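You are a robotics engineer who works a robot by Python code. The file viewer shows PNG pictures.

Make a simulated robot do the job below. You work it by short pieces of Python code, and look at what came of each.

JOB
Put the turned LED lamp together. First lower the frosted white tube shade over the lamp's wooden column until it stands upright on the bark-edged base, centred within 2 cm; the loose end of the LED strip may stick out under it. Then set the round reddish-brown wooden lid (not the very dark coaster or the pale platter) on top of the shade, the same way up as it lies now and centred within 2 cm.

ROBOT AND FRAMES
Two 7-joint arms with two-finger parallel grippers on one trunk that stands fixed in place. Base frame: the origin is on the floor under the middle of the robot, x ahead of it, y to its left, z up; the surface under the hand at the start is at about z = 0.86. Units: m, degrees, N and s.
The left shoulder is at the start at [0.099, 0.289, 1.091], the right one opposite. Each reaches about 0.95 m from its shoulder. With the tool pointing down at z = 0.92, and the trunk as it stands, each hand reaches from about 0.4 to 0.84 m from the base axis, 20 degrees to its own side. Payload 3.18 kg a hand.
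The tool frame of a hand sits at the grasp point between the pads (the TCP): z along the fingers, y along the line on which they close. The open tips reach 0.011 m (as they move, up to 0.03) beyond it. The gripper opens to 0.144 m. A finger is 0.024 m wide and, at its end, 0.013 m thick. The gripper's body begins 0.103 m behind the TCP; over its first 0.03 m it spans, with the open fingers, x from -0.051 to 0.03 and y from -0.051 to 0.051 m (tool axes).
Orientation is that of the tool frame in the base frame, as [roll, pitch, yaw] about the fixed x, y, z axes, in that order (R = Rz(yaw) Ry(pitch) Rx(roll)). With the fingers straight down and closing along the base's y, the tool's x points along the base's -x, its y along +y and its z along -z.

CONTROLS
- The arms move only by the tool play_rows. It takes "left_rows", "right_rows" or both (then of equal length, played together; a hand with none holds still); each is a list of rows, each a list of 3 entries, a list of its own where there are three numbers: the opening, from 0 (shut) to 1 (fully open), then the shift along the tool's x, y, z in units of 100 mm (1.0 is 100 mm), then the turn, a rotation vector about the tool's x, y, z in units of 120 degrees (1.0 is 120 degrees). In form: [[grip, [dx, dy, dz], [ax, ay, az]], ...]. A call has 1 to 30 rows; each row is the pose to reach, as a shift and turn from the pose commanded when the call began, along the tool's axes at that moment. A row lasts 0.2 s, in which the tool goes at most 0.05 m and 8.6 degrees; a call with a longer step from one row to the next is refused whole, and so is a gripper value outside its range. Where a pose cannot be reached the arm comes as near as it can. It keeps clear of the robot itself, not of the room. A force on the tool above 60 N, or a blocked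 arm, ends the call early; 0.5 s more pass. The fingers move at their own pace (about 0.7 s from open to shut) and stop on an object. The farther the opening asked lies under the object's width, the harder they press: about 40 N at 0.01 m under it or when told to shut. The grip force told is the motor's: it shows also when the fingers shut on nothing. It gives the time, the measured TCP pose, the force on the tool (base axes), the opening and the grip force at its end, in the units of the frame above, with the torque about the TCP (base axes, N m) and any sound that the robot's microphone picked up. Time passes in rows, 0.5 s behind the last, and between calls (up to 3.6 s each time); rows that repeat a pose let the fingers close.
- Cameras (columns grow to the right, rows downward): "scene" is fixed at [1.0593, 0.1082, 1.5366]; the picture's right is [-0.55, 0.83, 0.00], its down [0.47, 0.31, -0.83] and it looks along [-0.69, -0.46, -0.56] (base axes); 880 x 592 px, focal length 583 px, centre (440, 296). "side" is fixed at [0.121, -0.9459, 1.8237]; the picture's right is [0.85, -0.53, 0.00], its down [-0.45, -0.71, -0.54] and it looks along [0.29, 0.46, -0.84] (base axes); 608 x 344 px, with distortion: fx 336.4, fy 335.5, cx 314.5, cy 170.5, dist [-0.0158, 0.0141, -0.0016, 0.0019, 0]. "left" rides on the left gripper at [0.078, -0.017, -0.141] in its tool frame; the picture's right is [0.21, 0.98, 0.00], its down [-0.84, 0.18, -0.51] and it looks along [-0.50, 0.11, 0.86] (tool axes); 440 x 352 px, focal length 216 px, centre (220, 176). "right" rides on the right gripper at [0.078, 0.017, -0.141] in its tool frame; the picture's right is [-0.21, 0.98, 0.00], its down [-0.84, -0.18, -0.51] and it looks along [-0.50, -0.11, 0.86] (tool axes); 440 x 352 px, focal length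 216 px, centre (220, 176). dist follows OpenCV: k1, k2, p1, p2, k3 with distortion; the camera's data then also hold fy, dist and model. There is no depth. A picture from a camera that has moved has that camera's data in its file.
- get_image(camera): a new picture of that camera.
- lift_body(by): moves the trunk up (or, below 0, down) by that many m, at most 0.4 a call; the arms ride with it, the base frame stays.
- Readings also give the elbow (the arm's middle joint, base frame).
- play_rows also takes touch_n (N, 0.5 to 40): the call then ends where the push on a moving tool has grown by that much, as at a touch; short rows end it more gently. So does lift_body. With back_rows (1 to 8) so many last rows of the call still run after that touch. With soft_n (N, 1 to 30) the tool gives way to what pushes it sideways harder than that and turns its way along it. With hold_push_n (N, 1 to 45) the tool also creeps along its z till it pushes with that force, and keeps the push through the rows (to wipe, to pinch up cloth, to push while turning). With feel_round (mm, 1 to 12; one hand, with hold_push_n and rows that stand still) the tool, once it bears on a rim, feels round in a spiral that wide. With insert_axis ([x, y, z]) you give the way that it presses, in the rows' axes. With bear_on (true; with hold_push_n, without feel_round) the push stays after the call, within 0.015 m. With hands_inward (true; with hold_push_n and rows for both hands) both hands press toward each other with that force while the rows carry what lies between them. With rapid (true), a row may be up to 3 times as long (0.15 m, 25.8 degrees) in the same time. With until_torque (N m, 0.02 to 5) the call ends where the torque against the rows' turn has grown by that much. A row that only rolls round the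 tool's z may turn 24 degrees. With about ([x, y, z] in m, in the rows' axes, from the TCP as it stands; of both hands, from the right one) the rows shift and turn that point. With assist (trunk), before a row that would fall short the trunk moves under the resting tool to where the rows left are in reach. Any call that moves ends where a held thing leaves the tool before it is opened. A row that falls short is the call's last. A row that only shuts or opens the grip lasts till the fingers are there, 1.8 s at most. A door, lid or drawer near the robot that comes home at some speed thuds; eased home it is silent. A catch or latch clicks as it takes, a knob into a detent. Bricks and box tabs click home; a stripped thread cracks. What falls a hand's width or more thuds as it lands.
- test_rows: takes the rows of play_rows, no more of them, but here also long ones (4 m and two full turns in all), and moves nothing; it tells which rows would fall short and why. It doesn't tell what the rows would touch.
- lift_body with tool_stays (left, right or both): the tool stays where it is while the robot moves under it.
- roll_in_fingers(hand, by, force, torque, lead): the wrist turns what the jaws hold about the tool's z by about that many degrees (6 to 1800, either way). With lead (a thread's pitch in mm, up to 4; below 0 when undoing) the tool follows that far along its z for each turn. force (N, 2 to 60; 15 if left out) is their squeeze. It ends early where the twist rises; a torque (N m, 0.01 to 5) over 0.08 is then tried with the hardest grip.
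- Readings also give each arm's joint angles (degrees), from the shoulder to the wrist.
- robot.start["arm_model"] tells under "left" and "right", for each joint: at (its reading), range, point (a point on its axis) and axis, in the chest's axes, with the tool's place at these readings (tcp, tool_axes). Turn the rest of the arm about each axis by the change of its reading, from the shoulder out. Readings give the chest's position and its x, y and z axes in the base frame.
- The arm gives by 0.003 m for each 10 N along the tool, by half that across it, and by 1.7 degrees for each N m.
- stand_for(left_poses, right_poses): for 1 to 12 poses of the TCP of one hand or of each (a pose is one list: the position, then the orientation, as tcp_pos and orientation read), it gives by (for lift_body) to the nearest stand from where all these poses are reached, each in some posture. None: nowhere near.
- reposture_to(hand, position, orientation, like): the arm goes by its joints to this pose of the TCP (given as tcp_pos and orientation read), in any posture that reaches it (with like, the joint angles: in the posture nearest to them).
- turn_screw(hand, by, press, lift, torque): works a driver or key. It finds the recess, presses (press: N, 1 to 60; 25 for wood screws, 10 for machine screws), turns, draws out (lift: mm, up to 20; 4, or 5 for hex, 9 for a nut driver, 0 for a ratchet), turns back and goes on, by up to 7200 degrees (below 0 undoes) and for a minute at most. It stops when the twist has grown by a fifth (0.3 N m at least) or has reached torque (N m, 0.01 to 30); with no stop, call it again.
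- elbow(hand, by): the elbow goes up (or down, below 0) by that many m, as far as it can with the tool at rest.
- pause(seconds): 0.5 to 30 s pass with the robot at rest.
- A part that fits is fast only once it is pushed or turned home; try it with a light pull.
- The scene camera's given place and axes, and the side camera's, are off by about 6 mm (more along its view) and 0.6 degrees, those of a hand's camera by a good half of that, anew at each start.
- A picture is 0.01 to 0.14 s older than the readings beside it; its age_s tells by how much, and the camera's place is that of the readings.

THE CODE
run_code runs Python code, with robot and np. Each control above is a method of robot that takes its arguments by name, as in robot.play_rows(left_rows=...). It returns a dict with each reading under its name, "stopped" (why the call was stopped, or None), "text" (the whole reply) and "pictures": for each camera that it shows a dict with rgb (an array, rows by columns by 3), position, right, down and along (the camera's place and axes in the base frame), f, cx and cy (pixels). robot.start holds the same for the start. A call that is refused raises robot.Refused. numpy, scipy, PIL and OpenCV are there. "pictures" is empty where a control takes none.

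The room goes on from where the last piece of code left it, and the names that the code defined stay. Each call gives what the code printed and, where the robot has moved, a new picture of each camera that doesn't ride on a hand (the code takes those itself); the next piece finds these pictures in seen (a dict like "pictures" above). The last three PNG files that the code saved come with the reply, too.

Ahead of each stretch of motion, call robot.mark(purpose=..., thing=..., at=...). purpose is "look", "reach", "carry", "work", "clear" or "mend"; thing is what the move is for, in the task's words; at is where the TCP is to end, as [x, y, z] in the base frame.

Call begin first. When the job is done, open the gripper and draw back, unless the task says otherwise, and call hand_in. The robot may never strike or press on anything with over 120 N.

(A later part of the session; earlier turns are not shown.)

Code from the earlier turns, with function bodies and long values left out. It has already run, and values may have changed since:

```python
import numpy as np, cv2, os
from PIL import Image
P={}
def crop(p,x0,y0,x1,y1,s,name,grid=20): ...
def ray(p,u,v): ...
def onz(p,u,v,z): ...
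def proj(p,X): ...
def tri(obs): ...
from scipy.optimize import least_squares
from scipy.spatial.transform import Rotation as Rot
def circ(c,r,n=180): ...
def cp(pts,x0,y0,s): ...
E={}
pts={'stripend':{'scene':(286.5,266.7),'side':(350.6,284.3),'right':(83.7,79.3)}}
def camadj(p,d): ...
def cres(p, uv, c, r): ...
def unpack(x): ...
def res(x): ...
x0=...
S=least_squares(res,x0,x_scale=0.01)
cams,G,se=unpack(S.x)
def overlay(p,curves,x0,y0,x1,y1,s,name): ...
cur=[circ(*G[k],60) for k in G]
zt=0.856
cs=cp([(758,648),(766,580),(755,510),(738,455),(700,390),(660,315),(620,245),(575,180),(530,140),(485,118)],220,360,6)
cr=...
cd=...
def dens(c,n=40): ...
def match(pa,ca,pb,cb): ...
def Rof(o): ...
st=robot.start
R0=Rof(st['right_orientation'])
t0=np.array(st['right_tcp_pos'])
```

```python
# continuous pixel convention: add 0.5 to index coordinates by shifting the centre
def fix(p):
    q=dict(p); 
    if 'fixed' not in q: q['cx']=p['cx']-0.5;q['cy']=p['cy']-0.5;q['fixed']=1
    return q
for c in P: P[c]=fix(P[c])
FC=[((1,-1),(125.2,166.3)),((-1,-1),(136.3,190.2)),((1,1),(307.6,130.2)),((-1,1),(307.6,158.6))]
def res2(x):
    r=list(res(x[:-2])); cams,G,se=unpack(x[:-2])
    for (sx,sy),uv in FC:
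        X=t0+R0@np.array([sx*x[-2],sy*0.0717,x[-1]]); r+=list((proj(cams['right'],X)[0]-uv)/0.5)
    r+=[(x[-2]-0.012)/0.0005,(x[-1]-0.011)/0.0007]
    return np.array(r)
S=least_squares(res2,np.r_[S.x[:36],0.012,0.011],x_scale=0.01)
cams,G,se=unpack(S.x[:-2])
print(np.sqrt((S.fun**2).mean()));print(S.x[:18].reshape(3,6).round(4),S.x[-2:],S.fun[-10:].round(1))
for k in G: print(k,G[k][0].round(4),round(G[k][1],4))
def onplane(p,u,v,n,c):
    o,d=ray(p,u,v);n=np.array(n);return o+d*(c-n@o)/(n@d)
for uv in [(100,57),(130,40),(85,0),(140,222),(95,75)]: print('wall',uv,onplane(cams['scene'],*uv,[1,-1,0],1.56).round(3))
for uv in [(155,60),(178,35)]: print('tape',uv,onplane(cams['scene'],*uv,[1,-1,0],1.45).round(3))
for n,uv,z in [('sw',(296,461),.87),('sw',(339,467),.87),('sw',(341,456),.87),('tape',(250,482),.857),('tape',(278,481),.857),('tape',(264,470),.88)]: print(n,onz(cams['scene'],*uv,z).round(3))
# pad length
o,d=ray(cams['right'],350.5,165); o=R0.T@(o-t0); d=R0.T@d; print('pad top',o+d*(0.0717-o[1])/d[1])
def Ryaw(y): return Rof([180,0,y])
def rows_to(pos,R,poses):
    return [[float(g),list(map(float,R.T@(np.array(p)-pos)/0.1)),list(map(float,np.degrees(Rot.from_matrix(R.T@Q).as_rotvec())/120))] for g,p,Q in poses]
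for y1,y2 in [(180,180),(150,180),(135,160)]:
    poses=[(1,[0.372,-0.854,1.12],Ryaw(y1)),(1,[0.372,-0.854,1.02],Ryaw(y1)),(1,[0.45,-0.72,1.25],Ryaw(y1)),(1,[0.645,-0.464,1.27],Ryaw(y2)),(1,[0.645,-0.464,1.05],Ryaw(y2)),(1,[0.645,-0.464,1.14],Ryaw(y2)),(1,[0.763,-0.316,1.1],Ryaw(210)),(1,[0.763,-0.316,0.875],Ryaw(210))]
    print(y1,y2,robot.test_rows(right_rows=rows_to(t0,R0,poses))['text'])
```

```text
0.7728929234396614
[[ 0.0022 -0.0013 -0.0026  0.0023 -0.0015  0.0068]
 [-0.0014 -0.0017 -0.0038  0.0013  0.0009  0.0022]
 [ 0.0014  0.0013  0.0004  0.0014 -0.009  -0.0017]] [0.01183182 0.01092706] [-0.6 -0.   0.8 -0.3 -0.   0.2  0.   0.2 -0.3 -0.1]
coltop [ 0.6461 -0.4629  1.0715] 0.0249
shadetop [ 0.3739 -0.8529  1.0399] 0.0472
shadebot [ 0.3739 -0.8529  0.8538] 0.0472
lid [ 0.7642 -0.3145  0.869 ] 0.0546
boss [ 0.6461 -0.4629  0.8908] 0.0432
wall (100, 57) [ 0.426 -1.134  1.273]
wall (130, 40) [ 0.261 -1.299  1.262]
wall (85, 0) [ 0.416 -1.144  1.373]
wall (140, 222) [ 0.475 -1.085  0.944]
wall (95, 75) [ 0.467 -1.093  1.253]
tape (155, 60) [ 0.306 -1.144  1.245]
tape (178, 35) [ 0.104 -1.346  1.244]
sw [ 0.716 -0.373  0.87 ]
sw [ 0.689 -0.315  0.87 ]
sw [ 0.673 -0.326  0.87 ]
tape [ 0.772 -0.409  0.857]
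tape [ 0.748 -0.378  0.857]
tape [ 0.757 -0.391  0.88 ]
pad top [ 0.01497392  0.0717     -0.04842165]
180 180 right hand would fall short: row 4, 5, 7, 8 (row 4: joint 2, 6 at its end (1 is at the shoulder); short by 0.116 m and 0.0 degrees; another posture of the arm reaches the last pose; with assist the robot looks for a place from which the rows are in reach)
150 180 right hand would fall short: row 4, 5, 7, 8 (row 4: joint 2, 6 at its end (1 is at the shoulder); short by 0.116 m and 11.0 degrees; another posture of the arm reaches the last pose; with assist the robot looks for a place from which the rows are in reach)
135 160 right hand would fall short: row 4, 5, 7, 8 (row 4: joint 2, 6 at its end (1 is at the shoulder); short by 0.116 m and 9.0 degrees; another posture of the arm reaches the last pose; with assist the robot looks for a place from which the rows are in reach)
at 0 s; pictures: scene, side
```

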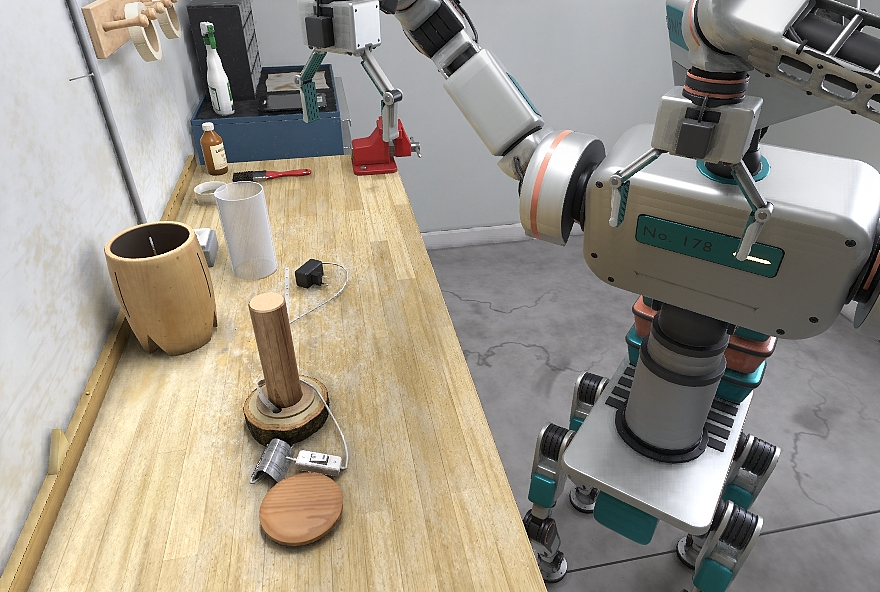

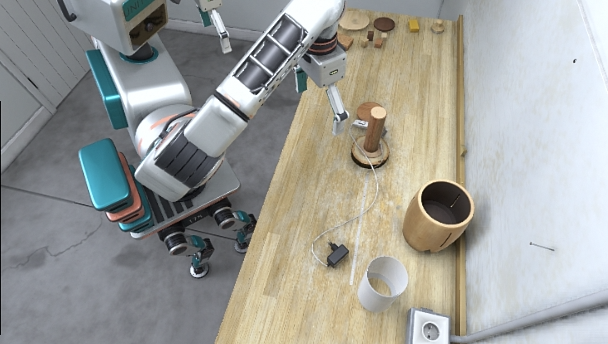

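```python
AM=st['arm_model']['right']
def chest(r): return np.array(r['chest position']),np.array(r['chest axes']).T
CP,CR=chest(st)
lo=np.array(AM['range'])[:,0];hi=np.array(AM['range'])[:,1]
def fk(q,ch=None,full=False):
    cp_,cr_=ch or (CP,CR)
    R=np.eye(3);t=np.zeros(3);pts_=[]
    for i in range(7):
        a=np.array(AM['axis'][i]);a=a/np.linalg.norm(a);p=np.array(AM['point'][i])
        pts_.append(cp_+cr_@(R@p+t))
        Ri=Rot.from_rotvec(a*np.radians(q[i]-AM['at'][i])).as_matrix()
        t=R@(p-Ri@p)+t;R=R@Ri
    X=cp_+cr_@(R@np.array(AM['tcp'])+t);Q=cr_@R@np.array(AM['tool_axes']).T
    return (X,Q,np.array(pts_)) if full else (X,Q)
q0=np.array(st['right_joint angles'])
X,Q,pp=fk(q0,full=True);print(X,Q.round(3),pp.round(3))
def ik(p,Q,qi,ch=None,w=0.0005):
    def f(q):
        X,R=fk(q,ch);return np.r_[(X-p)*10,Rot.from_matrix(Q.T@R).as_rotvec()*3,(q-qi)*w*0.1]
    s=least_squares(f,np.clip(qi,lo+2.1,hi-2.1),bounds=(lo+2,hi-2),max_nfev=60)
    return s.x,np.linalg.norm(s.fun[:3])/10,np.degrees(np.linalg.norm(s.fun[3:6])/3)
rng=np.random.default_rng(0)
for p,y in [([0.646,-0.463,1.26],170),([0.374,-0.853,1.02],150),([0.764,-0.315,0.875],205)]:
    print(p)
    out=[]
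    for k in range(25):
        q,e,a=ik(np.array(p),Ryaw(y),rng.uniform(lo,hi))
        if e<0.002 and a<1: out.append(q)
    for q in sorted(out,key=lambda q:q[0]): print(q.round(0),fk(q,full=True)[2][3].round(2))
L=[[0.374,-0.853,1.02,180,0,150],[0.374,-0.853,1.12,180,0,150],[0.646,-0.463,1.26,180,0,170],[0.646,-0.463,1.05,180,0,170],[0.764,-0.315,0.875,180,0,-155]]
print(robot.stand_for(right_poses=L))
```

```text
[ 0.41097333 -0.49635203  1.25694089] [[-1.     0.001 -0.001]
 [ 0.     1.     0.   ]
 [ 0.001  0.    -1.   ]] [[ 0.099 -0.216  1.093]
 [ 0.099 -0.289  1.093]
 [ 0.096 -0.369  1.167]
 [ 0.116 -0.546  1.352]
 [ 0.208 -0.546  1.416]
 [ 0.411 -0.496  1.508]
 [ 0.411 -0.496  1.453]]
[0.646, -0.463, 1.26]
[0.374, -0.853, 1.02]
[ -43.   94.   90.   54.  144. -162.   66.] [ 0.15 -0.65  1.12]
[-22. 142. -66.  54.  -9.  95. 108.] [ 0.27 -0.53  1.3 ]
[ -13.  138.  -54.   54. -152.  -93.   -7.] [ 0.23 -0.55  1.31]
[  -9.  136.  -50.   54. -159.  -93.   -3.] [ 0.21 -0.56  1.31]
[  -8.  135.  -48.   54. -162.  -94.   -1.] [ 0.21 -0.56  1.31]
[  -8.  135.  -48.   54. -162.  -94.   -1.] [ 0.21 -0.56  1.31]
[ -1. 130. -39.  54. -55.  97. 129.] [ 0.18 -0.58  1.3 ]
[  11.  119.  -21.   54.  162. -108.   24.] [ 0.14 -0.61  1.26]
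[ 11. 118. -21.  54. -88. 109. 134.] [ 0.14 -0.61  1.25]
[ 13. 116. -17.  54. -95. 112. 134.] [ 0.13 -0.62  1.24]
[  17.  106.    1.   54. -126.  128.  129.] [ 0.12 -0.64  1.19]
[107.  42.  55.  54.  36. 162.  46.] [ 0.35 -0.55  1.12]
[107.  42.  55.  54.  36. 162.  46.] [ 0.35 -0.55  1.12]
[ 107.   42.   55.   54.    1. -162.   11.] [ 0.35 -0.55  1.12]
[109.  40.  58.  54.  38. 154.  52.] [ 0.36 -0.54  1.13]
[124.  35.  75.  54.  33. 127.  72.] [ 0.36 -0.52  1.2 ]
[131.  34.  84.  54.  26. 117.  80.] [ 0.35 -0.52  1.23]
[ 137.   86.  -90.   54.  144. -162.   66.] [ 0.15 -0.65  1.12]
[ 168.   85. -127.   54.  142. -153.   59.] [ 0.14 -0.65  1.14]
[0.764, -0.315, 0.875]
[  84.    5.   -6.   47.   79. -161.   48.] [ 0.45 -0.32  1.  ]
[  85.   10.  -19.   47.   90. -156.   49.] [ 0.45 -0.34  1.01]
[ 86.  -8.  26.  47.  86. 153.  77.] [ 0.45 -0.25  1.01]
[  87.   13.  -28.   47.   96. -151.   49.] [ 0.45 -0.36  1.01]
[  88.   16.  -35.   47.  100. -147.   48.] [ 0.45 -0.37  1.02]
[ 88.  16. -35.  47. 162. 147. 110.] [ 0.45 -0.37  1.02]
[ 88.  16. -35.  47. 162. 147. 110.] [ 0.45 -0.37  1.02]
[  91.   19.  -46.   47.  106. -139.   46.] [ 0.45 -0.39  1.04]
[  92.  -16.   50.   47.   -4. -137.    5.] [ 0.45 -0.21  1.04]
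[  94.   21.  -55.   47.  110. -134.   44.] [ 0.45 -0.4   1.05]
[100. -20.  73.  47.  61. 123.  86.] [ 0.45 -0.2   1.08]
[ 102.   25.  -79.   47. -139.  120.  137.] [ 0.44 -0.41  1.09]
[113. -20. 107.  47.  41. 104.  97.] [ 0.45 -0.2   1.14]
[ 121.   20. -131.   47.  -82.   93.  145.] [ 0.44 -0.39  1.18]
[ 123.  -13.  138.   47. -109.  -89.  -18.] [ 0.45 -0.23  1.19]
{'stopped': None, 'text': 'by: None', 'by': None, 'pictures': {}}
at 0 s; pictures: scene, side
```

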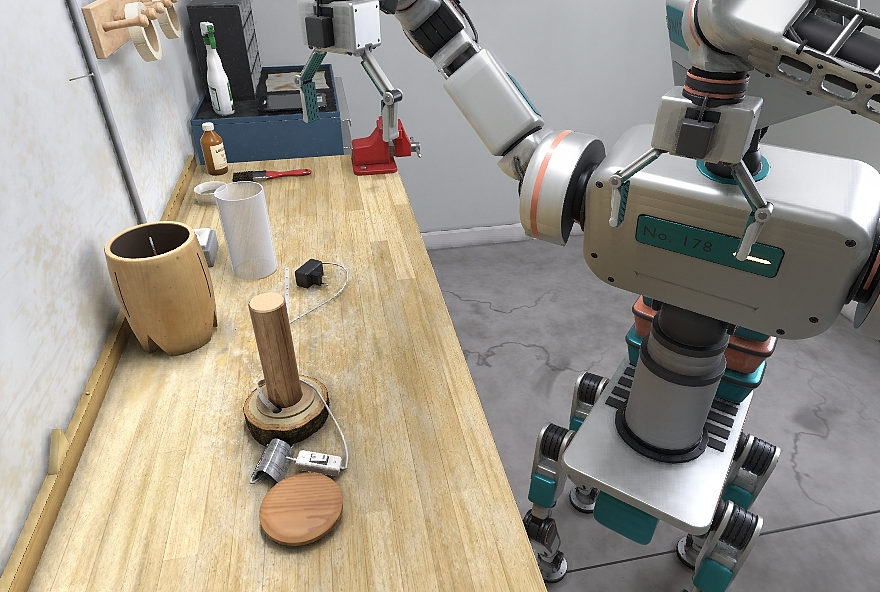

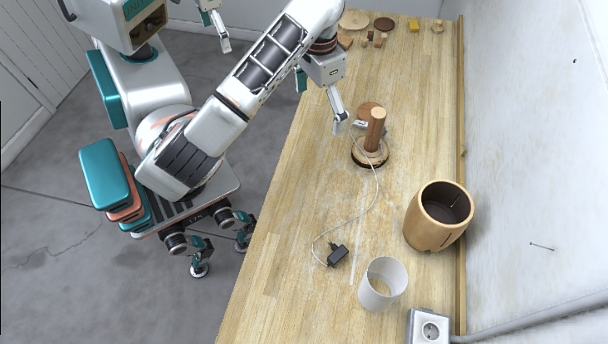

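```python
A_=[np.array(a)/np.linalg.norm(a) for a in AM['axis']];P_=[np.array(p) for p in AM['point']];AT=np.array(AM['at'])
def rod(a,th):
    K=np.array([[0,-a[2],a[1]],[a[2],0,-a[0]],[-a[1],a[0],0]]);return np.eye(3)+np.sin(th)*K+(1-np.cos(th))*K@K
TA=Rot.from_matrix(np.array(AM['tool_axes']).T).as_matrix();TP=np.array(AM['tcp'])
def fkj(q,ch=None):
    cp_,cr_=ch or (CP,CR)
    R=cr_.copy();t=cp_.copy();ps=[];ax=[]
    for i in range(7):
        ps.append(R@P_[i]+t);ax.append(R@A_[i])
        Ri=rod(A_[i],np.radians(q[i]-AT[i]));t=R@(P_[i]-Ri@P_[i])+t;R=R@Ri
    X=R@TP+t;ps=np.array(ps);ax=np.array(ax)
    return X,R@TA,np.vstack([np.cross(ax,X-ps).T,ax.T]),ps
mid=(lo+hi)/2;half=(hi-lo)/2
def ik2(p,Q,q,n=30,k=0.0,ch=None):
    q=q.copy()
    for it in range(n):
        X,R,J,_=fkj(q,ch);e=np.r_[p-X,Rot.from_matrix(Q@R.T).as_rotvec()]
        W=np.r_[1,1,1,.3,.3,.3];J=J*W[:,None];ew=e*W
        Ji=J.T@np.linalg.inv(J@J.T+1e-5*np.eye(6));dq=Ji@ew
        if k and it<n-5:
            u=(q-mid)/half;g=-k*u**5;dq+=(np.eye(7)-Ji@J)@g
        dq*=min(1,0.15/max(1e-9,abs(dq).max()))
        q=np.clip(q+np.degrees(dq),lo+1,hi-1)
    X,R,_,_=fkj(q,ch)
    return q,np.linalg.norm(p-X),np.degrees(np.linalg.norm(Rot.from_matrix(Q@R.T).as_rotvec()))
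def RP(p,y): return Rof([180,p,y])
from scipy.spatial.transform import Slerp
def simpath(q,way,k=0.05,show=True,ch=None):
    worst=1e9;err=0
    for i in range(len(way)):
        p,Q=way[i];p=np.array(p)
        if i==0: q,e,a=ik2(p,Q,q,30,0,ch)
        else:
            p0,Q0=way[i-1];p0=np.array(p0);n=max(2,int(np.linalg.norm(p-p0)/0.03));sl=Slerp([0,1],Rot.from_matrix([Q0,Q]))
            for s in np.linspace(0,1,n+1)[1:]:
                q,e,a=ik2(p0+s*(p-p0),sl(s).as_matrix(),q,10,k,ch);err=max(err,e)
                worst=min(worst,np.minimum(q-lo,hi-q).min())
        if show: print(p,q.round(0),'err',round(e,4),round(a,1),'elbow',fkj(q,ch)[3][3].round(2))
    return worst,err
def task(pt,y1,y2,y3,y4):
    return [([0.35,-0.80,1.16],RP(pt,y1)),([0.374,-0.853,1.015],RP(pt,y1)),([0.40,-0.76,1.17],RP(pt,(3*y1+y2)/4)),([0.646,-0.463,1.255],RP(pt,y2)),([0.646,-0.463,1.05],RP(pt,y2)),([0.63,-0.46,1.14],RP(pt,y2)),([0.764,-0.315,1.10],RP(0,y3)),([0.764,-0.315,0.875],RP(0,y3)),([0.764,-0.315,1.12],RP(0,y3)),([0.646,-0.463,1.12],RP(0,y4)),([0.646,-0.463,1.09],RP(0,y4))]
W=task(25,125,165,205,190)
sols=[]
for k in range(60):
    q,e,a=ik2(np.array(W[0][0]),W[0][1],rng.uniform(lo,hi),60,0.1)
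    if e<0.002 and a<1 and not any(abs(q-s).max()<15 for s in sols): sols.append(q)
for q in sols: print(q.round(0),fkj(q)[3][3].round(2),np.round(simpath(q,W,show=False),3),'dist',abs(q-q0).max().round())
```

```text
[129.  17.  60.  87.  45. 121.  83.] [ 0.4  -0.42  1.25] [1.    0.038] dist 153.0
[  67.  107.  -17.   87.  136. -140.   90.] [ 0.04 -0.64  1.18] [1.    0.187] dist 291.0
[ 138.   13.   68.   87.  -69. -107.  -20.] [ 0.38 -0.4   1.3 ] [1.    0.114] dist 258.0
[ 123.   21.   54.   87.  -37. -133.   -6.] [ 0.4  -0.44  1.22] [1.    0.108] dist 284.0
[  54.  123.  -23.   87.  136. -112.   73.] [ 0.   -0.6   1.25] [1.    0.187] dist 263.0
[  77.  100.  -17.   87.  145. -161.  106.] [ 0.07 -0.65  1.14] [1.    0.187] dist 312.0
[ 118.   25.   49.   87.  -20. -147.    5.] [ 0.4  -0.46  1.19] [1.    0.118] dist 298.0
[  62.  114.  -19.   87. -136.  128.  171.] [ 0.02 -0.63  1.21] [1.    0.186] dist 45.0
at 0 s; pictures: none, as the robot has not moved
```

```python
print(simpath(sols[0],W,k=0.02))
print()
def best(p,Q,n=40):
    out=[]
    for k in range(n):
        q,e,a=ik2(np.array(p),Q,rng.uniform(lo,hi),50,0)
        if e<0.001 and a<.5 and q[1]<90 and q[0]>0: out.append(q)
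    return sorted(out,key=lambda q:(np.sign(q[5]),q[2]))
for p,Q in [W[3],W[8],W[9]]:
    print(p)
    for q in best(p,Q): print(q.round(0),fkj(q)[3][3].round(2))
```

```text
[ 0.35 -0.8   1.16] [129.  17.  60.  87.  45. 121.  83.] err 0.0 0.0 elbow [ 0.4  -0.42  1.25]
[ 0.374 -0.853  1.015] [112.  23.  72.  89.  67. 112.  88.] err 0.0 0.0 elbow [ 0.42 -0.46  1.15]
[ 0.4  -0.76  1.17] [132.  10.  64.  88.  43. 120.  80.] err 0.0 0.0 elbow [ 0.4  -0.38  1.27]
[ 0.646 -0.463  1.255] [135. -18.  72.  70.  36. 135.  89.] err 0.0 0.0 elbow [ 0.4  -0.2   1.28]
[ 0.646 -0.463  1.05 ] [104. -22.  61.  99.  58. 133.  79.] err 0.0301 3.0 elbow [ 0.45 -0.18  1.11]
[ 0.63 -0.46  1.14] [115. -22.  59.  93.  44. 142.  74.] err 0.0097 1.0 elbow [ 0.44 -0.18  1.17]
[ 0.764 -0.315  1.1  ] [124.  -0.  70.   5.  50. 146.  92.] err 0.0092 1.0 elbow [ 0.44 -0.32  1.23]
[ 0.764 -0.315  0.875] [124.  82. -50.  11. -11. 163. 131.] err 0.9894 159.6 elbow [ 0.16 -0.65  1.14]
[ 0.764 -0.315  1.12 ] [ 127.    3. -105.    3. -131.  144.   98.] err 0.0129 1.9 elbow [ 0.44 -0.28  1.23]
[ 0.646 -0.463  1.12 ] [ 139.   44. -106.   60. -128.  142.  130.] err 0.0 0.0 elbow [ 0.34 -0.52  1.25]
[ 0.646 -0.463  1.09 ] [ 136.   46. -104.   65. -127.  138.  135.] err 0.0 0.0 elbow [ 0.33 -0.53  1.23]
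(np.float64(1.0), np.float64(1.1440099304707718))

[0.646, -0.463, 1.255]
[ 158.   45. -114.   70.  146. -121.   76.] [ 0.27 -0.53  1.31]
[ 157.   46. -112.   70.  145. -123.   77.] [ 0.27 -0.53  1.31]
[ 142.   47.  -84.   70.  144. -143.   92.] [ 0.31 -0.54  1.26]
[ 126.  -14.   56.   70.  -13. -156.   27.] [ 0.42 -0.23  1.25]
[ 133.  -17.   68.   70.  -37. -139.   13.] [ 0.4  -0.21  1.28]
[ 137.  -19.   77.   70.  -50. -130.    7.] [ 0.39 -0.2   1.3 ]
[ 136.   47.  -74.   70. -163.  153.  150.] [ 0.32 -0.53  1.24]
[125. -13.  53.  70.  30. 163.  67.] [ 0.43 -0.23  1.24]
[125. -13.  53.  70.  30. 163.  67.] [ 0.43 -0.23  1.24]
[125. -13.  53.  70.  30. 163.  67.] [ 0.43 -0.23  1.24]
[134. -18.  71.  70.  37. 136.  88.] [ 0.4  -0.21  1.28]
[0.764, -0.315, 1.12]
[0.646, -0.463, 1.12]
[ 141.   43. -110.   60.  163. -139.   58.] [ 0.33 -0.52  1.25]
[ 139.   44. -106.   60.  163. -142.   61.] [ 0.34 -0.52  1.25]
[ 123.  -12.   74.   60.  -29. -157.    5.] [ 0.44 -0.24  1.22]
[ 124.  -12.   75.   60.  -32. -155.    4.] [ 0.44 -0.24  1.22]
[ 155.   34. -146.   60.  -85.  117.  138.] [ 0.31 -0.48  1.32]
[ 143.   43. -115.   60. -118.  136.  134.] [ 0.33 -0.51  1.26]
[ 132.   45.  -93.   60. -145.  153.  123.] [ 0.35 -0.52  1.23]
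[121. -11.  71.  60.  12. 163.  44.] [ 0.44 -0.25  1.21]
[134. -13.  96.  60.  16. 133.  72.] [ 0.41 -0.24  1.27]
[155.   0. 146.  60. -13. 105. 108.] [ 0.35 -0.31  1.36]
at 0 s; pictures: none, as the robot has not moved
```

```python
def jpath(qa,qb,show=False):
    Xa=fkj(qa)[0];Xb=fkj(qb)[0];dev=0;zmin=9;tilt=0
    for s in np.linspace(0,1,21):
        X,R,_,ps=fkj(qa+s*(qb-qa));d=Xb-Xa;u=np.clip((X-Xa)@d/(d@d),0,1)
        dev=max(dev,np.linalg.norm(X-Xa-u*d));zmin=min(zmin,X[2]);tilt=max(tilt,np.degrees(np.arccos(-R[2,2])))
        if show: print(X.round(2),R[:,2].round(2),ps[3].round(2))
    return round(dev,2),round(zmin,2),round(tilt)
for q in sols: print(q.round(0),jpath(q0,q))
for z in [0.6,0.7,0.8,0.9,1.0,1.1,1.2,1.3,1.4,1.5]:
    row=[]
    for x in [0.9,0.95,1.0,1.04,1.08,1.12,1.16,1.2,1.25]:
        r=robot.stand_for(right_poses=[[x,-0.289,z,180,90,180]])
        row.append(r['by'])
    print(z,row)
```

```text
[129.  17.  60.  87.  45. 121.  83.] (np.float64(0.42), np.float64(1.1), 81)
[  67.  107.  -17.   87.  136. -140.   90.] (np.float64(0.4), np.float64(1.16), 124)
[ 138.   13.   68.   87.  -69. -107.  -20.] (np.float64(0.53), np.float64(1.14), 171)
[ 123.   21.   54.   87.  -37. -133.   -6.] (np.float64(0.52), np.float64(1.15), 171)
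[  54.  123.  -23.   87.  136. -112.   73.] (np.float64(0.38), np.float64(1.16), 114)
[  77.  100.  -17.   87.  145. -161.  106.] (np.float64(0.42), np.float64(1.16), 129)
[ 118.   25.   49.   87.  -20. -147.    5.] (np.float64(0.51), np.float64(1.16), 170)
[  62.  114.  -19.   87. -136.  128.  171.] (np.float64(0.03), np.float64(1.16), 25)
0.6 [-0.1, -0.1, None, None, None, None, None, None, None]
0.7 [-0.1, -0.1, -0.1, None, None, None, None, None, None]
0.8 [-0.1, -0.1, -0.1, -0.1, None, None, None, None, None]
0.9 [-0.1, -0.1, -0.1, -0.1, None, None, None, None, None]
1.0 [0.0, -0.1, -0.1, -0.1, -0.1, None, None, None, None]
1.1 [0.0, -0.1, -0.1, -0.1, None, None, None, None, None]
1.2 [0.0, -0.1, -0.1, -0.1, None, None, None, None, None]
1.3 [-0.1, -0.1, -0.1, None, None, None, None, None, None]
1.4 [0.0, None, None, None, None, None, None, None, None]
1.5 [0.1, None, None, None, None, None, None, None, None]
at 0 s; pictures: scene, side
```

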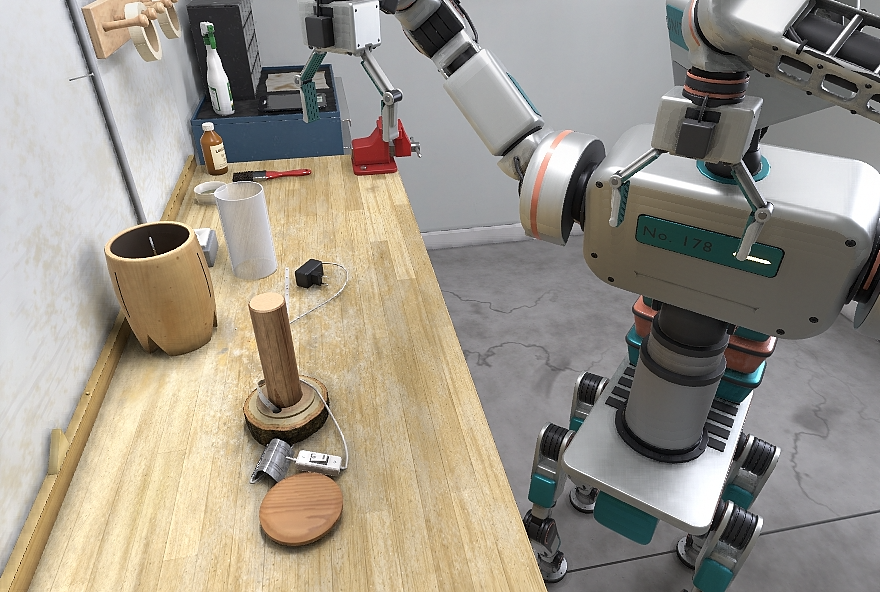

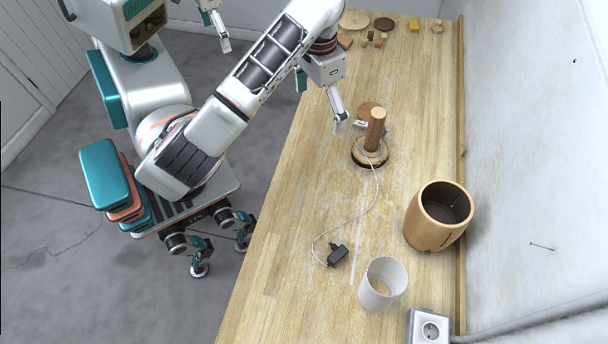

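```python
def chb(by):
    L=0.335;th0=np.arcsin(0.2378);th=np.arccos(np.cos(th0)+by/L)
    return np.array([L*np.sin(th),0,1.0973+by]),rod(np.array([0,1.,0]),th)
def manifold(p,Q,ch,qs,n=14):
    # best joint margin on the self-motion curve, present posture family
    q,e,a=ik2(np.array(p),Q,qs,60,0,ch);bq=None;bm=-1
    starts=[q]+[np.array([rng.uniform(-60,40),rng.uniform(100,145),rng.uniform(-30,120),60,rng.uniform(-160,-60),rng.uniform(90,160),rng.uniform(-100,160)]) for _ in range(n)]
    for s in starts:
        q,e,a=ik2(np.array(p),Q,s,40,0,ch)
        if e<0.001 and a<.5 and q[1]>90 and q[5]>0 and q[4]<0:
            m=np.minimum(q-lo,hi-q)[:6].min()
            if m>bm:bm,bq=m,q
    return bm,bq
for by in [0,-0.03,-0.05,-0.07,-0.1]:
    ch=chb(by);print('by',by)
    for name,p,Q in [('shade25',[0.374,-0.853,1.015],RP(25,140)),('over25',[0.646,-0.463,1.25],RP(25,165)),('over40',[0.646,-0.463,1.25],RP(40,165)),('down25',[0.646,-0.463,1.05],RP(25,165)),('lid',[0.764,-0.315,0.875],RP(0,205)),('lidup',[0.764,-0.315,1.0],RP(0,205)),('lidover',[0.646,-0.463,1.12],RP(0,190))]:
        m,q=manifold(p,Q,ch,q0)
        print('  ',name,round(m),None if q is None else (q.round(0),fkj(q,ch)[3][3].round(2)))
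```

```text
by 0
   shade25 35 (array([  94.,  109.,  -60.,   86., -129.,  105.,  165.]), array([ 0.01, -0.64,  1.12]))
   over25 15 (array([ -36.,  132.,   92.,   71., -144.,  139.,  163.]), array([ 0.3 , -0.54,  1.26]))
   over40 22 (array([ -19.,  125.,   67.,   90., -121.,  107., -170.]), array([ 0.23, -0.57,  1.28]))
   down25 28 (array([ -30.,  119.,   58.,   99., -115.,   96., -160.]), array([ 0.25, -0.59,  1.23]))
   lid -1 None
   lidup -1 None
   lidover 11 (array([ -45.,  136.,   81.,   60., -136.,  147.,  127.]), array([ 0.34, -0.52,  1.24]))
by -0.03
   shade25 31 (array([ 114.,  116.,  -58.,   89., -132.,  114.,  155.]), array([ 0.04, -0.63,  1.09]))
   over25 19 (array([  -8.,  127.,   82.,   80., -139.,  145.,  162.]), array([ 0.32, -0.56,  1.25]))
   over40 15 (array([ -19.,  120.,  101.,   96., -149.,  141.,  171.]), array([ 0.32, -0.59,  1.2 ]))
   down25 34 (array([  -1.,  113.,   53.,  110., -116.,  105., -162.]), array([ 0.27, -0.61,  1.19]))
   lid 5 (array([ -60.,  142.,   98.,   75., -134.,  123.,  149.]), array([ 0.48, -0.49,  1.07]))
   lidup 1 (array([ -43.,  146.,   88.,   67., -127.,  132.,  140.]), array([ 0.48, -0.47,  1.16]))
   lidover 18 (array([ -14.,  128.,   67.,   76., -124.,  146.,  134.]), array([ 0.35, -0.56,  1.23]))
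by -0.05
   shade25 28 (array([ 120.,  119.,  -54.,   89., -133.,  119.,  149.]), array([ 0.06, -0.62,  1.07]))
   over25 18 (array([  15.,  129.,   63.,   81., -121.,  136.,  167.]), array([ 0.31, -0.55,  1.27]))
   over40 20 (array([  -2.,  119.,   92.,   97., -144.,  141.,  171.]), array([ 0.33, -0.59,  1.2 ]))
   down25 31 (array([   6.,  109.,   59.,  113., -120.,  115., -166.]), array([ 0.29, -0.62,  1.16]))
   lid 9 (array([ -45.,  138.,   89.,   83., -123.,  119.,  156.]), array([ 0.49, -0.51,  1.09]))
   lidup 5 (array([ -35.,  142.,   92.,   74., -131.,  138.,  141.]), array([ 0.5 , -0.49,  1.14]))
   lidover 19 (array([   2.,  128.,   57.,   79., -118.,  145.,  135.]), array([ 0.35, -0.56,  1.23]))
by -0.07
   shade25 26 (array([ 123.,  121.,  -50.,   87., -134.,  123.,  145.]), array([ 0.07, -0.61,  1.05]))
   over25 15 (array([  29.,  132.,   53.,   80., -113.,  133.,  167.]), array([ 0.3 , -0.54,  1.27]))
   over40 23 (array([  14.,  120.,   84.,   96., -139.,  141.,  171.]), array([ 0.33, -0.59,  1.2 ]))
   down25 30 (array([  24.,  110.,   50.,  114., -117.,  116., -167.]), array([ 0.29, -0.62,  1.15]))
   lid 12 (array([ -38.,  135.,   90.,   89., -123.,  122.,  157.]), array([ 0.5 , -0.52,  1.07]))
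   lidup 7 (array([ -21.,  140.,   82.,   78., -119.,  132.,  146.]), array([ 0.5 , -0.5 ,  1.16]))
   lidover 17 (array([  17.,  130.,   49.,   81., -112.,  144.,  135.]), array([ 0.35, -0.55,  1.23]))
by -0.1
   shade25 24 (array([ 126.,  123.,  -44.,   84., -134.,  127.,  139.]), array([ 0.09, -0.61,  1.04]))
   over25 14 (array([  39.,  133.,   55.,   77., -120.,  144.,  158.]), array([ 0.32, -0.54,  1.24]))
   over40 24 (array([  35.,  123.,   71.,   92., -130.,  138.,  171.]), array([ 0.32, -0.58,  1.2 ]))
   down25 13 (array([  62.,  134.,    9.,  114.,  -82.,   87., -165.]), array([ 0.23, -0.55,  1.24]))
   lid 15 (array([ -29.,  132.,   94.,   94., -127.,  129.,  156.]), array([ 0.52, -0.54,  1.05]))
   lidup 9 (array([ -17.,  138.,   95.,   82., -135.,  150.,  138.]), array([ 0.53, -0.51,  1.11]))
   lidover 14 (array([  33.,  133.,   39.,   81., -107.,  145.,  132.]), array([ 0.35, -0.54,  1.23]))
at 0 s; pictures: none, as the robot has not moved
```

```python
jpath(q0,sols[0],True)
res_=[]
for pt in [20,30,40,50,60]:
  for y in [110,130,150,170]:
    Q=RP(pt,y)
    for back in [0.1,0.16]:
        p=np.array([0.374,-0.853,1.015])-back*Q[:,2]+[0,0,0.03]
        for q3 in [20,40,60,80]:
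            q,e,a=ik2(p,Q,np.array([100,25,q3,87,60,110,83.]),50,0)
            if e<0.001 and a<.5 and q[1]<90: res_.append((jpath(q0,q),pt,y,back,q.round(0)))
res_.sort(key=lambda r:r[0][0])
for r in res_[:15]: print(r)
```

```text
[ 0.41 -0.5   1.26] [-0.  0. -1.] [ 0.12 -0.55  1.35]
[ 0.39 -0.48  1.28] [ 0.1   0.2  -0.98] [ 0.09 -0.57  1.33]
[ 0.37 -0.46  1.3 ] [ 0.17  0.39 -0.9 ] [ 0.08 -0.59  1.3 ]
[ 0.33 -0.45  1.32] [ 0.22  0.56 -0.8 ] [ 0.07 -0.61  1.26]
[ 0.3  -0.44  1.35] [ 0.22  0.71 -0.67] [ 0.06 -0.63  1.23]
[ 0.25 -0.44  1.37] [ 0.18  0.83 -0.53] [ 0.07 -0.64  1.2 ]
[ 0.2  -0.45  1.39] [ 0.09  0.91 -0.39] [ 0.08 -0.65  1.16]
[ 0.15 -0.46  1.39] [-0.02  0.96 -0.28] [ 0.09 -0.65  1.14]
[ 0.1  -0.48  1.39] [-0.17  0.97 -0.2 ] [ 0.12 -0.65  1.11]
[ 0.05 -0.51  1.37] [-0.32  0.93 -0.16] [ 0.14 -0.65  1.09]
[ 0.01 -0.54  1.35] [-0.47  0.86 -0.17] [ 0.17 -0.65  1.08]
[-0.02 -0.58  1.31] [-0.61  0.76 -0.21] [ 0.21 -0.64  1.07]
[-0.04 -0.62  1.27] [-0.71  0.64 -0.3 ] [ 0.24 -0.62  1.07]
[-0.04 -0.66  1.23] [-0.76  0.5  -0.42] [ 0.27 -0.61  1.07]
[-0.02 -0.7   1.18] [-0.76  0.34 -0.55] [ 0.31 -0.59  1.08]
[ 0.02 -0.74  1.14] [-0.7   0.19 -0.69] [ 0.33 -0.57  1.1 ]
[ 0.07 -0.77  1.12] [-0.58  0.04 -0.81] [ 0.36 -0.54  1.13]
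[ 0.13 -0.79  1.1 ] [-0.42 -0.09 -0.9 ] [ 0.38 -0.52  1.15]
[ 0.2  -0.81  1.1 ] [-0.22 -0.21 -0.95] [ 0.39 -0.49  1.19]
[ 0.28 -0.81  1.12] [ 0.01 -0.29 -0.96] [ 0.4  -0.46  1.22]
[ 0.35 -0.8   1.16] [ 0.24 -0.35 -0.91] [ 0.4  -0.42  1.25]
((np.float64(0.36), np.float64(1.12), 75), 50, 110, 0.16, array([ 99.,  12.,  45., 124.,  66., 131.,  83.]))
((np.float64(0.36), np.float64(1.11), 76), 60, 110, 0.16, array([ 88.,  10.,  47., 137.,  79., 129.,  85.]))
((np.float64(0.37), np.float64(1.13), 76), 40, 110, 0.16, array([108.,  15.,  45., 110.,  55., 133.,  84.]))
((np.float64(0.37), np.float64(1.13), 76), 40, 110, 0.16, array([111.,  12.,  47., 110.,  56., 127.,  87.]))
((np.float64(0.37), np.float64(1.13), 77), 40, 110, 0.16, array([113.,  10.,  49., 110.,  57., 122.,  90.]))
((np.float64(0.37), np.float64(1.12), 75), 50, 110, 0.16, array([102.,   9.,  47., 124.,  68., 123.,  85.]))
((np.float64(0.37), np.float64(1.11), 76), 50, 110, 0.16, array([105.,   6.,  50., 124.,  69., 117.,  88.]))
((np.float64(0.37), np.float64(1.1), 76), 60, 110, 0.16, array([ 92.,   6.,  49., 137.,  82., 121.,  86.]))
((np.float64(0.37), np.float64(1.09), 76), 60, 110, 0.16, array([ 96.,   3.,  52., 137.,  84., 114.,  87.]))
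((np.float64(0.38), np.float64(1.14), 78), 30, 110, 0.16, array([116.,  19.,  46.,  94.,  45., 137.,  87.]))
((np.float64(0.38), np.float64(1.14), 79), 30, 110, 0.16, array([118.,  17.,  48.,  94.,  46., 132.,  90.]))
((np.float64(0.38), np.float64(1.14), 80), 30, 110, 0.16, array([120.,  15.,  50.,  94.,  47., 127.,  93.]))
((np.float64(0.38), np.float64(1.12), 78), 40, 110, 0.16, array([116.,   8.,  51., 110.,  58., 116.,  92.]))
((np.float64(0.38), np.float64(1.11), 76), 50, 110, 0.16, array([109.,   3.,  52., 124.,  71., 111.,  89.]))
((np.float64(0.38), np.float64(1.09), 76), 60, 110, 0.16, array([100.,  -1.,  54., 137.,  86., 107.,  88.]))
at 0 s; pictures: none, as the robot has not moved
```

```python
SH=np.array([0.374,-0.853]);CO=np.array([0.646,-0.463])
def tilt(p,phi): return RP(-p,phi)
for pt,f1,f2 in [(30,-40,-15),(30,-30,0),(35,-30,-10),(40,-30,-10),(30,-20,-20)]:
    Q1=tilt(pt,f1);Q2=tilt(pt,f2)
    g=np.r_[SH,1.017];pre=g-0.11*Q1[:,2]
    way=[((t0+pre)/2+[0,0,0.02],tilt(pt/2,(f1+360+180)/2)),(pre,Q1),(g,Q1),(g+[0,0,0.06],Q1),(np.r_[0.47,-0.66,1.22],tilt(pt,(f1+f2)/2)),(np.r_[CO,1.26],Q2),(np.r_[CO,1.15],Q2),(np.r_[CO,1.048],Q2),(np.r_[CO,1.048]-0.1*Q2[:,2],Q2)]
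    print(pt,f1,f2,robot.test_rows(right_rows=rows_to(t0,R0,[(1,p,Q) for p,Q in way]))['text'])
    if (pt,f1,f2)in[(30,-40,-15),(35,-30,-10)]: simpath(q0,[(t0,R0)]+way,k=0.02)
```

```text
30 -40 -15 every row is in reach
[ 0.4107 -0.4962  1.2558] [  16.  133.   25.   85. -107.  151.  132.] err 0.0 0.0 elbow [ 0.12 -0.55  1.35]
[ 0.37128378 -0.65692334  1.2040314 ] [  26.  136.   -4.   86. -109.  134.   51.] err 0.0 0.0 elbow [ 0.07 -0.54  1.35]
[ 0.33186756 -0.81764668  1.11226279] [  72.  125.  -42.   94. -109.   96.  -10.] err 0.0 0.0 elbow [-0.05 -0.6   1.21]
[ 0.374 -0.853  1.017] [  76.  117.  -55.   91. -111.   84.   -4.] err 0.0 0.0 elbow [-0.02 -0.62  1.17]
[ 0.374 -0.853  1.077] [  69.  117.  -43.   86. -112.   92.  -10.] err 0.0 0.0 elbow [-0.01 -0.62  1.19]
[ 0.47 -0.66  1.22] [  35.  123.    3.   92. -104.  106.   -5.] err 0.0 0.0 elbow [ 0.06 -0.59  1.29]
[ 0.646 -0.463  1.26 ] [ -4. 141.  35.  76. -88.  96.   2.] err 0.0 0.0 elbow [ 0.21 -0.5   1.37]
[ 0.646 -0.463  1.15 ] [ -6. 132.  34.  93. -95.  84.  18.] err 0.0 0.0 elbow [ 0.21 -0.55  1.32]
[ 0.646 -0.463  1.048] [ -11.  126.   31.  104. -102.   74.   31.] err 0.0 0.0 elbow [ 0.22 -0.57  1.29]
[ 0.59770371 -0.45005905  1.13460254] [  1. 127.  31. 105. -98.  86.  24.] err 0.0 0.0 elbow [ 0.18 -0.57  1.31]
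30 -30 0 right hand would fall short: row 6, 7, 8, 9 (row 6: joint 6, 7 at its end (1 is at the shoulder); short by 0.087 m and 114.0 degrees; another posture of the arm reaches the last pose; with assist the robot looks for a place from which the rows are in reach)
35 -30 -10 every row is in reach
[ 0.4107 -0.4962  1.2558] [  16.  133.   25.   85. -107.  151.  132.] err 0.0 0.0 elbow [ 0.12 -0.55  1.35]
[ 0.36502975 -0.65882665  1.20145336] [  29.  136.   -5.   90. -111.  132.   49.] err 0.0 0.0 elbow [ 0.06 -0.54  1.35]
[ 0.31935951 -0.8214533   1.10710672] [  82.  126.  -49.   95. -105.   91.  -21.] err 0.0 0.0 elbow [-0.08 -0.6   1.18]
[ 0.374 -0.853  1.017] [  86.  119.  -63.   92. -108.   79.  -15.] err 0.0 0.0 elbow [-0.04 -0.62  1.15]
[ 0.374 -0.853  1.077] [  80.  117.  -50.   88. -109.   88.  -20.] err 0.0 0.0 elbow [-0.03 -0.62  1.17]
[ 0.47 -0.66  1.22] [  43.  117.    2.   95. -108.  104.  -10.] err 0.0 0.0 elbow [ 0.05 -0.61  1.25]
[ 0.646 -0.463  1.26 ] [ -2. 137.  36.  82. -89.  89.   3.] err 0.0 0.0 elbow [ 0.2  -0.52  1.35]
[ 0.646 -0.463  1.15 ] [ -4. 128.  33.  98. -97.  79.  18.] err 0.0 0.0 elbow [ 0.19 -0.57  1.31]
[ 0.646 -0.463  1.048] [  -9.  122.   29.  108. -106.   69.   31.] err 0.0 0.0 elbow [ 0.2  -0.59  1.27]
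[ 0.58951375 -0.45303995  1.1299152 ] [   6.  122.   29.  111. -102.   82.   24.] err 0.0 0.0 elbow [ 0.15 -0.59  1.29]
40 -30 -10 every row is in reach
30 -20 -20 every row is in reach
at 0 s; pictures: scene, side
```

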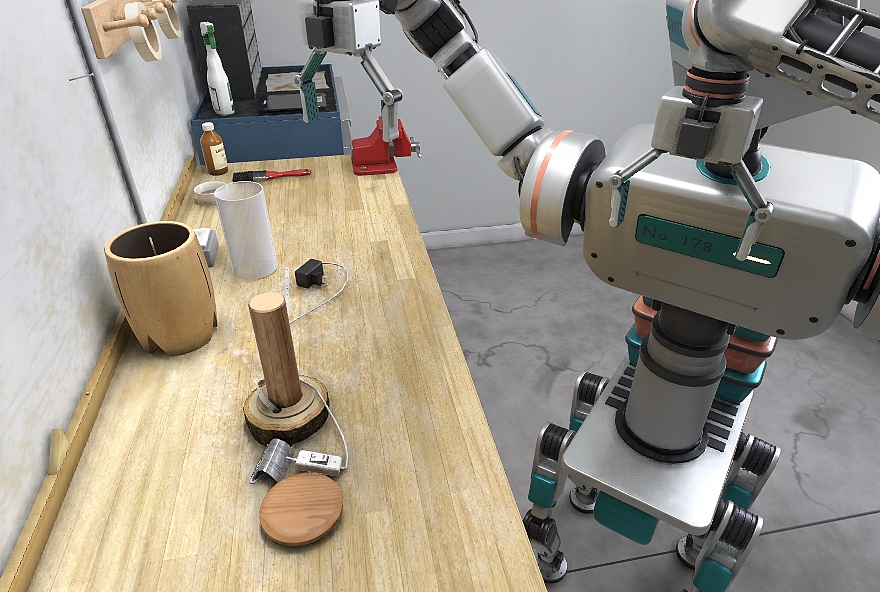

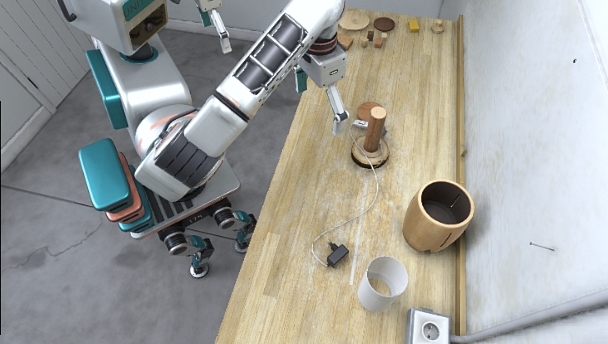

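```python
from scipy.interpolate import CubicSpline, PchipInterpolator
def pose(r): return np.array(r['right_tcp_pos']),Rof(r['right_orientation'])
def smooth(p0,Q0,way,vmax=0.04,wmax=7.5,nmin=3,ramp=0.25):
    # way: list of (pos,R); one flowing curve, eased at both ends
    ps=np.array([p0]+[np.array(w[0],float) for w in way]);Qs=Rot.from_matrix([Q0]+[w[1] for w in way])
    d=[max(np.linalg.norm(ps[i+1]-ps[i])/vmax,np.degrees((Qs[i].inv()*Qs[i+1]).magnitude())/wmax,1e-3) for i in range(len(way))]
    s=np.r_[0,np.cumsum(d)];f=PchipInterpolator(s,ps);sl=Slerp(s,Qs)
    n=max(nmin,int(np.ceil(s[-1])))
    while True:
        t=np.linspace(0,1,1001);v=np.minimum(1,np.minimum(t,1-t)/ramp+0.08);u=np.r_[0,np.cumsum(v[1:])];u/=u[-1]
        ss=np.clip(np.interp(np.linspace(0,1,n+1),t,u)*s[-1],0,s[-1]);X=f(ss);Q=sl(ss)
        if np.linalg.norm(np.diff(X,axis=0),axis=1).max()<=min(0.049,vmax*1.2) and np.degrees((Q[:-1].inv()*Q[1:]).magnitude()).max()<=8.4: break
        n+=1
    return list(zip(X[1:],Q[1:].as_matrix()))
def show(r):
    print({k:r[k] for k in ['stopped','right_tcp_pos','right_orientation','right_wrist_force','right_torque','right_gripper_width','right_grasp_force','right_joint angles','right_elbow','chest position']})
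    print([l for l in r['text'].split('\n') if ':' not in l or 'sound' in l.lower() or 'short' in l])
def go(way,grip,last=None,hold=0,**kw):
    global cur
    sk={k:kw.pop(k) for k in list(kw) if k in('vmax','wmax','nmin','ramp')}
    p0,Q0=pose(cur);path=smooth(p0,Q0,way,**sk);path+= [path[-1]]*hold
    g=grip if np.ndim(grip) else [grip]*len(path)
    if callable(grip): g=[grip((i+1)/len(path)) for i in range(len(path))]
    rows=rows_to(p0,Q0,[(gi,p,Q) for gi,(p,Q) in zip(g,path)])
    t=robot.test_rows(right_rows=rows)['text'];print(len(rows),'rows;',t)
    assert 'every row' in t
    cur=robot.play_rows(right_rows=rows,**kw);show(cur);return cur
def shot(c='right'):
    r=robot.get_image(camera=c);return fix(r['pictures'][c])
cur=st
Q1=tilt(30,-40);Q2=tilt(30,-15)
g1=np.r_[SH,1.015];pre=g1-0.11*Q1[:,2]
robot.mark(purpose='reach',thing='frosted white tube shade',at=g1.tolist())
go([(pre,Q1)],1.0,ramp=0.15)
H1=shot();r_H1=cur
crop(H1,0,0,440,352,2.5,'c1.png',20)
```

```text
20 rows; every row is in reach
{'stopped': None, 'right_tcp_pos': [0.3318, -0.817, 1.1117], 'right_orientation': [-180.0, -30.1, -39.9], 'right_wrist_force': [-0.3, 0.6, 0.2], 'right_torque': [-0.01, 0.0, -0.04], 'right_gripper_width': 0.1434, 'right_grasp_force': 0.0, 'right_joint angles': [73.8, 123.6, -42.0, 93.5, -111.4, 98.3, -11.1], 'right_elbow': [-0.0477, -0.6022, 1.203], 'chest position': [0.0808, 0.0003, 1.0952]}
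[]
at 5 s; pictures: scene, side, c1.png
```

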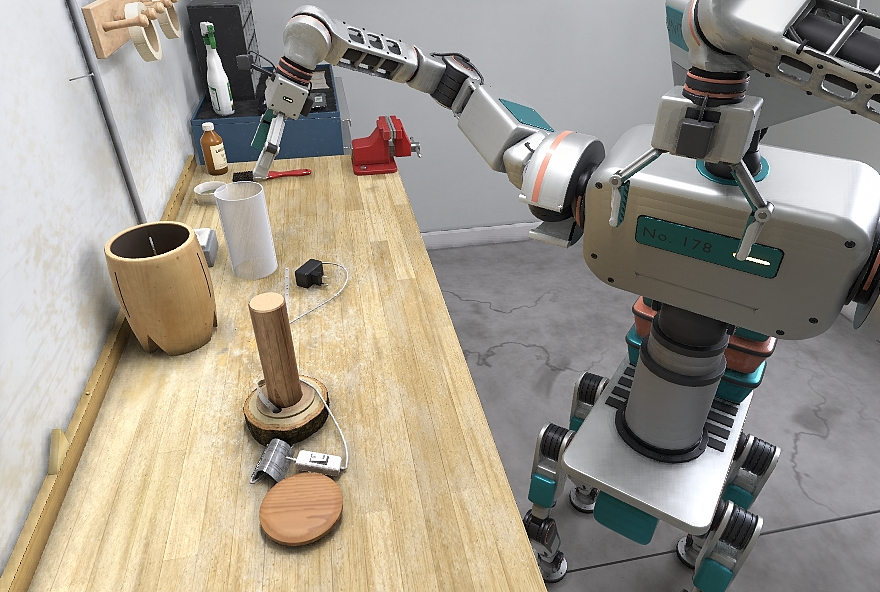

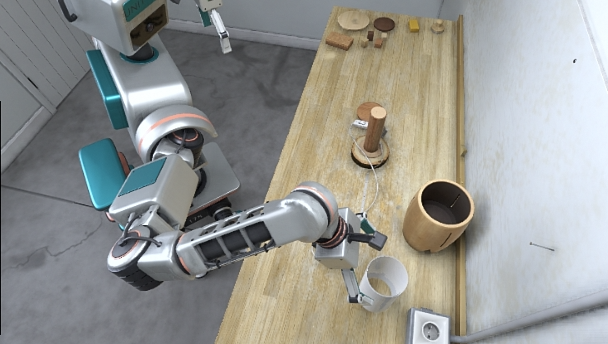

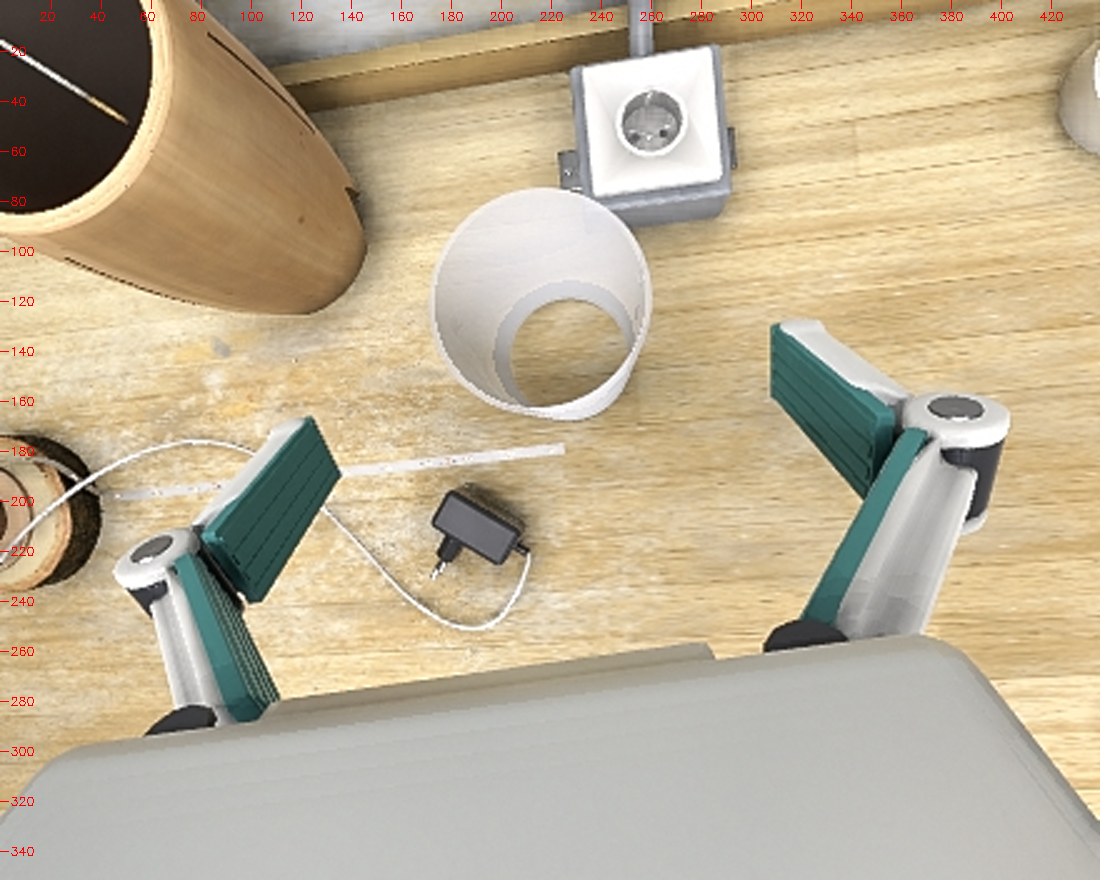

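```python
crop(H1,165,68,270,175,10,'c1.png',10)
crop(H1,0,160,240,240,5,'c2.png',10)
```

```text
at 5 s; pictures: c1.png, c2.png
```

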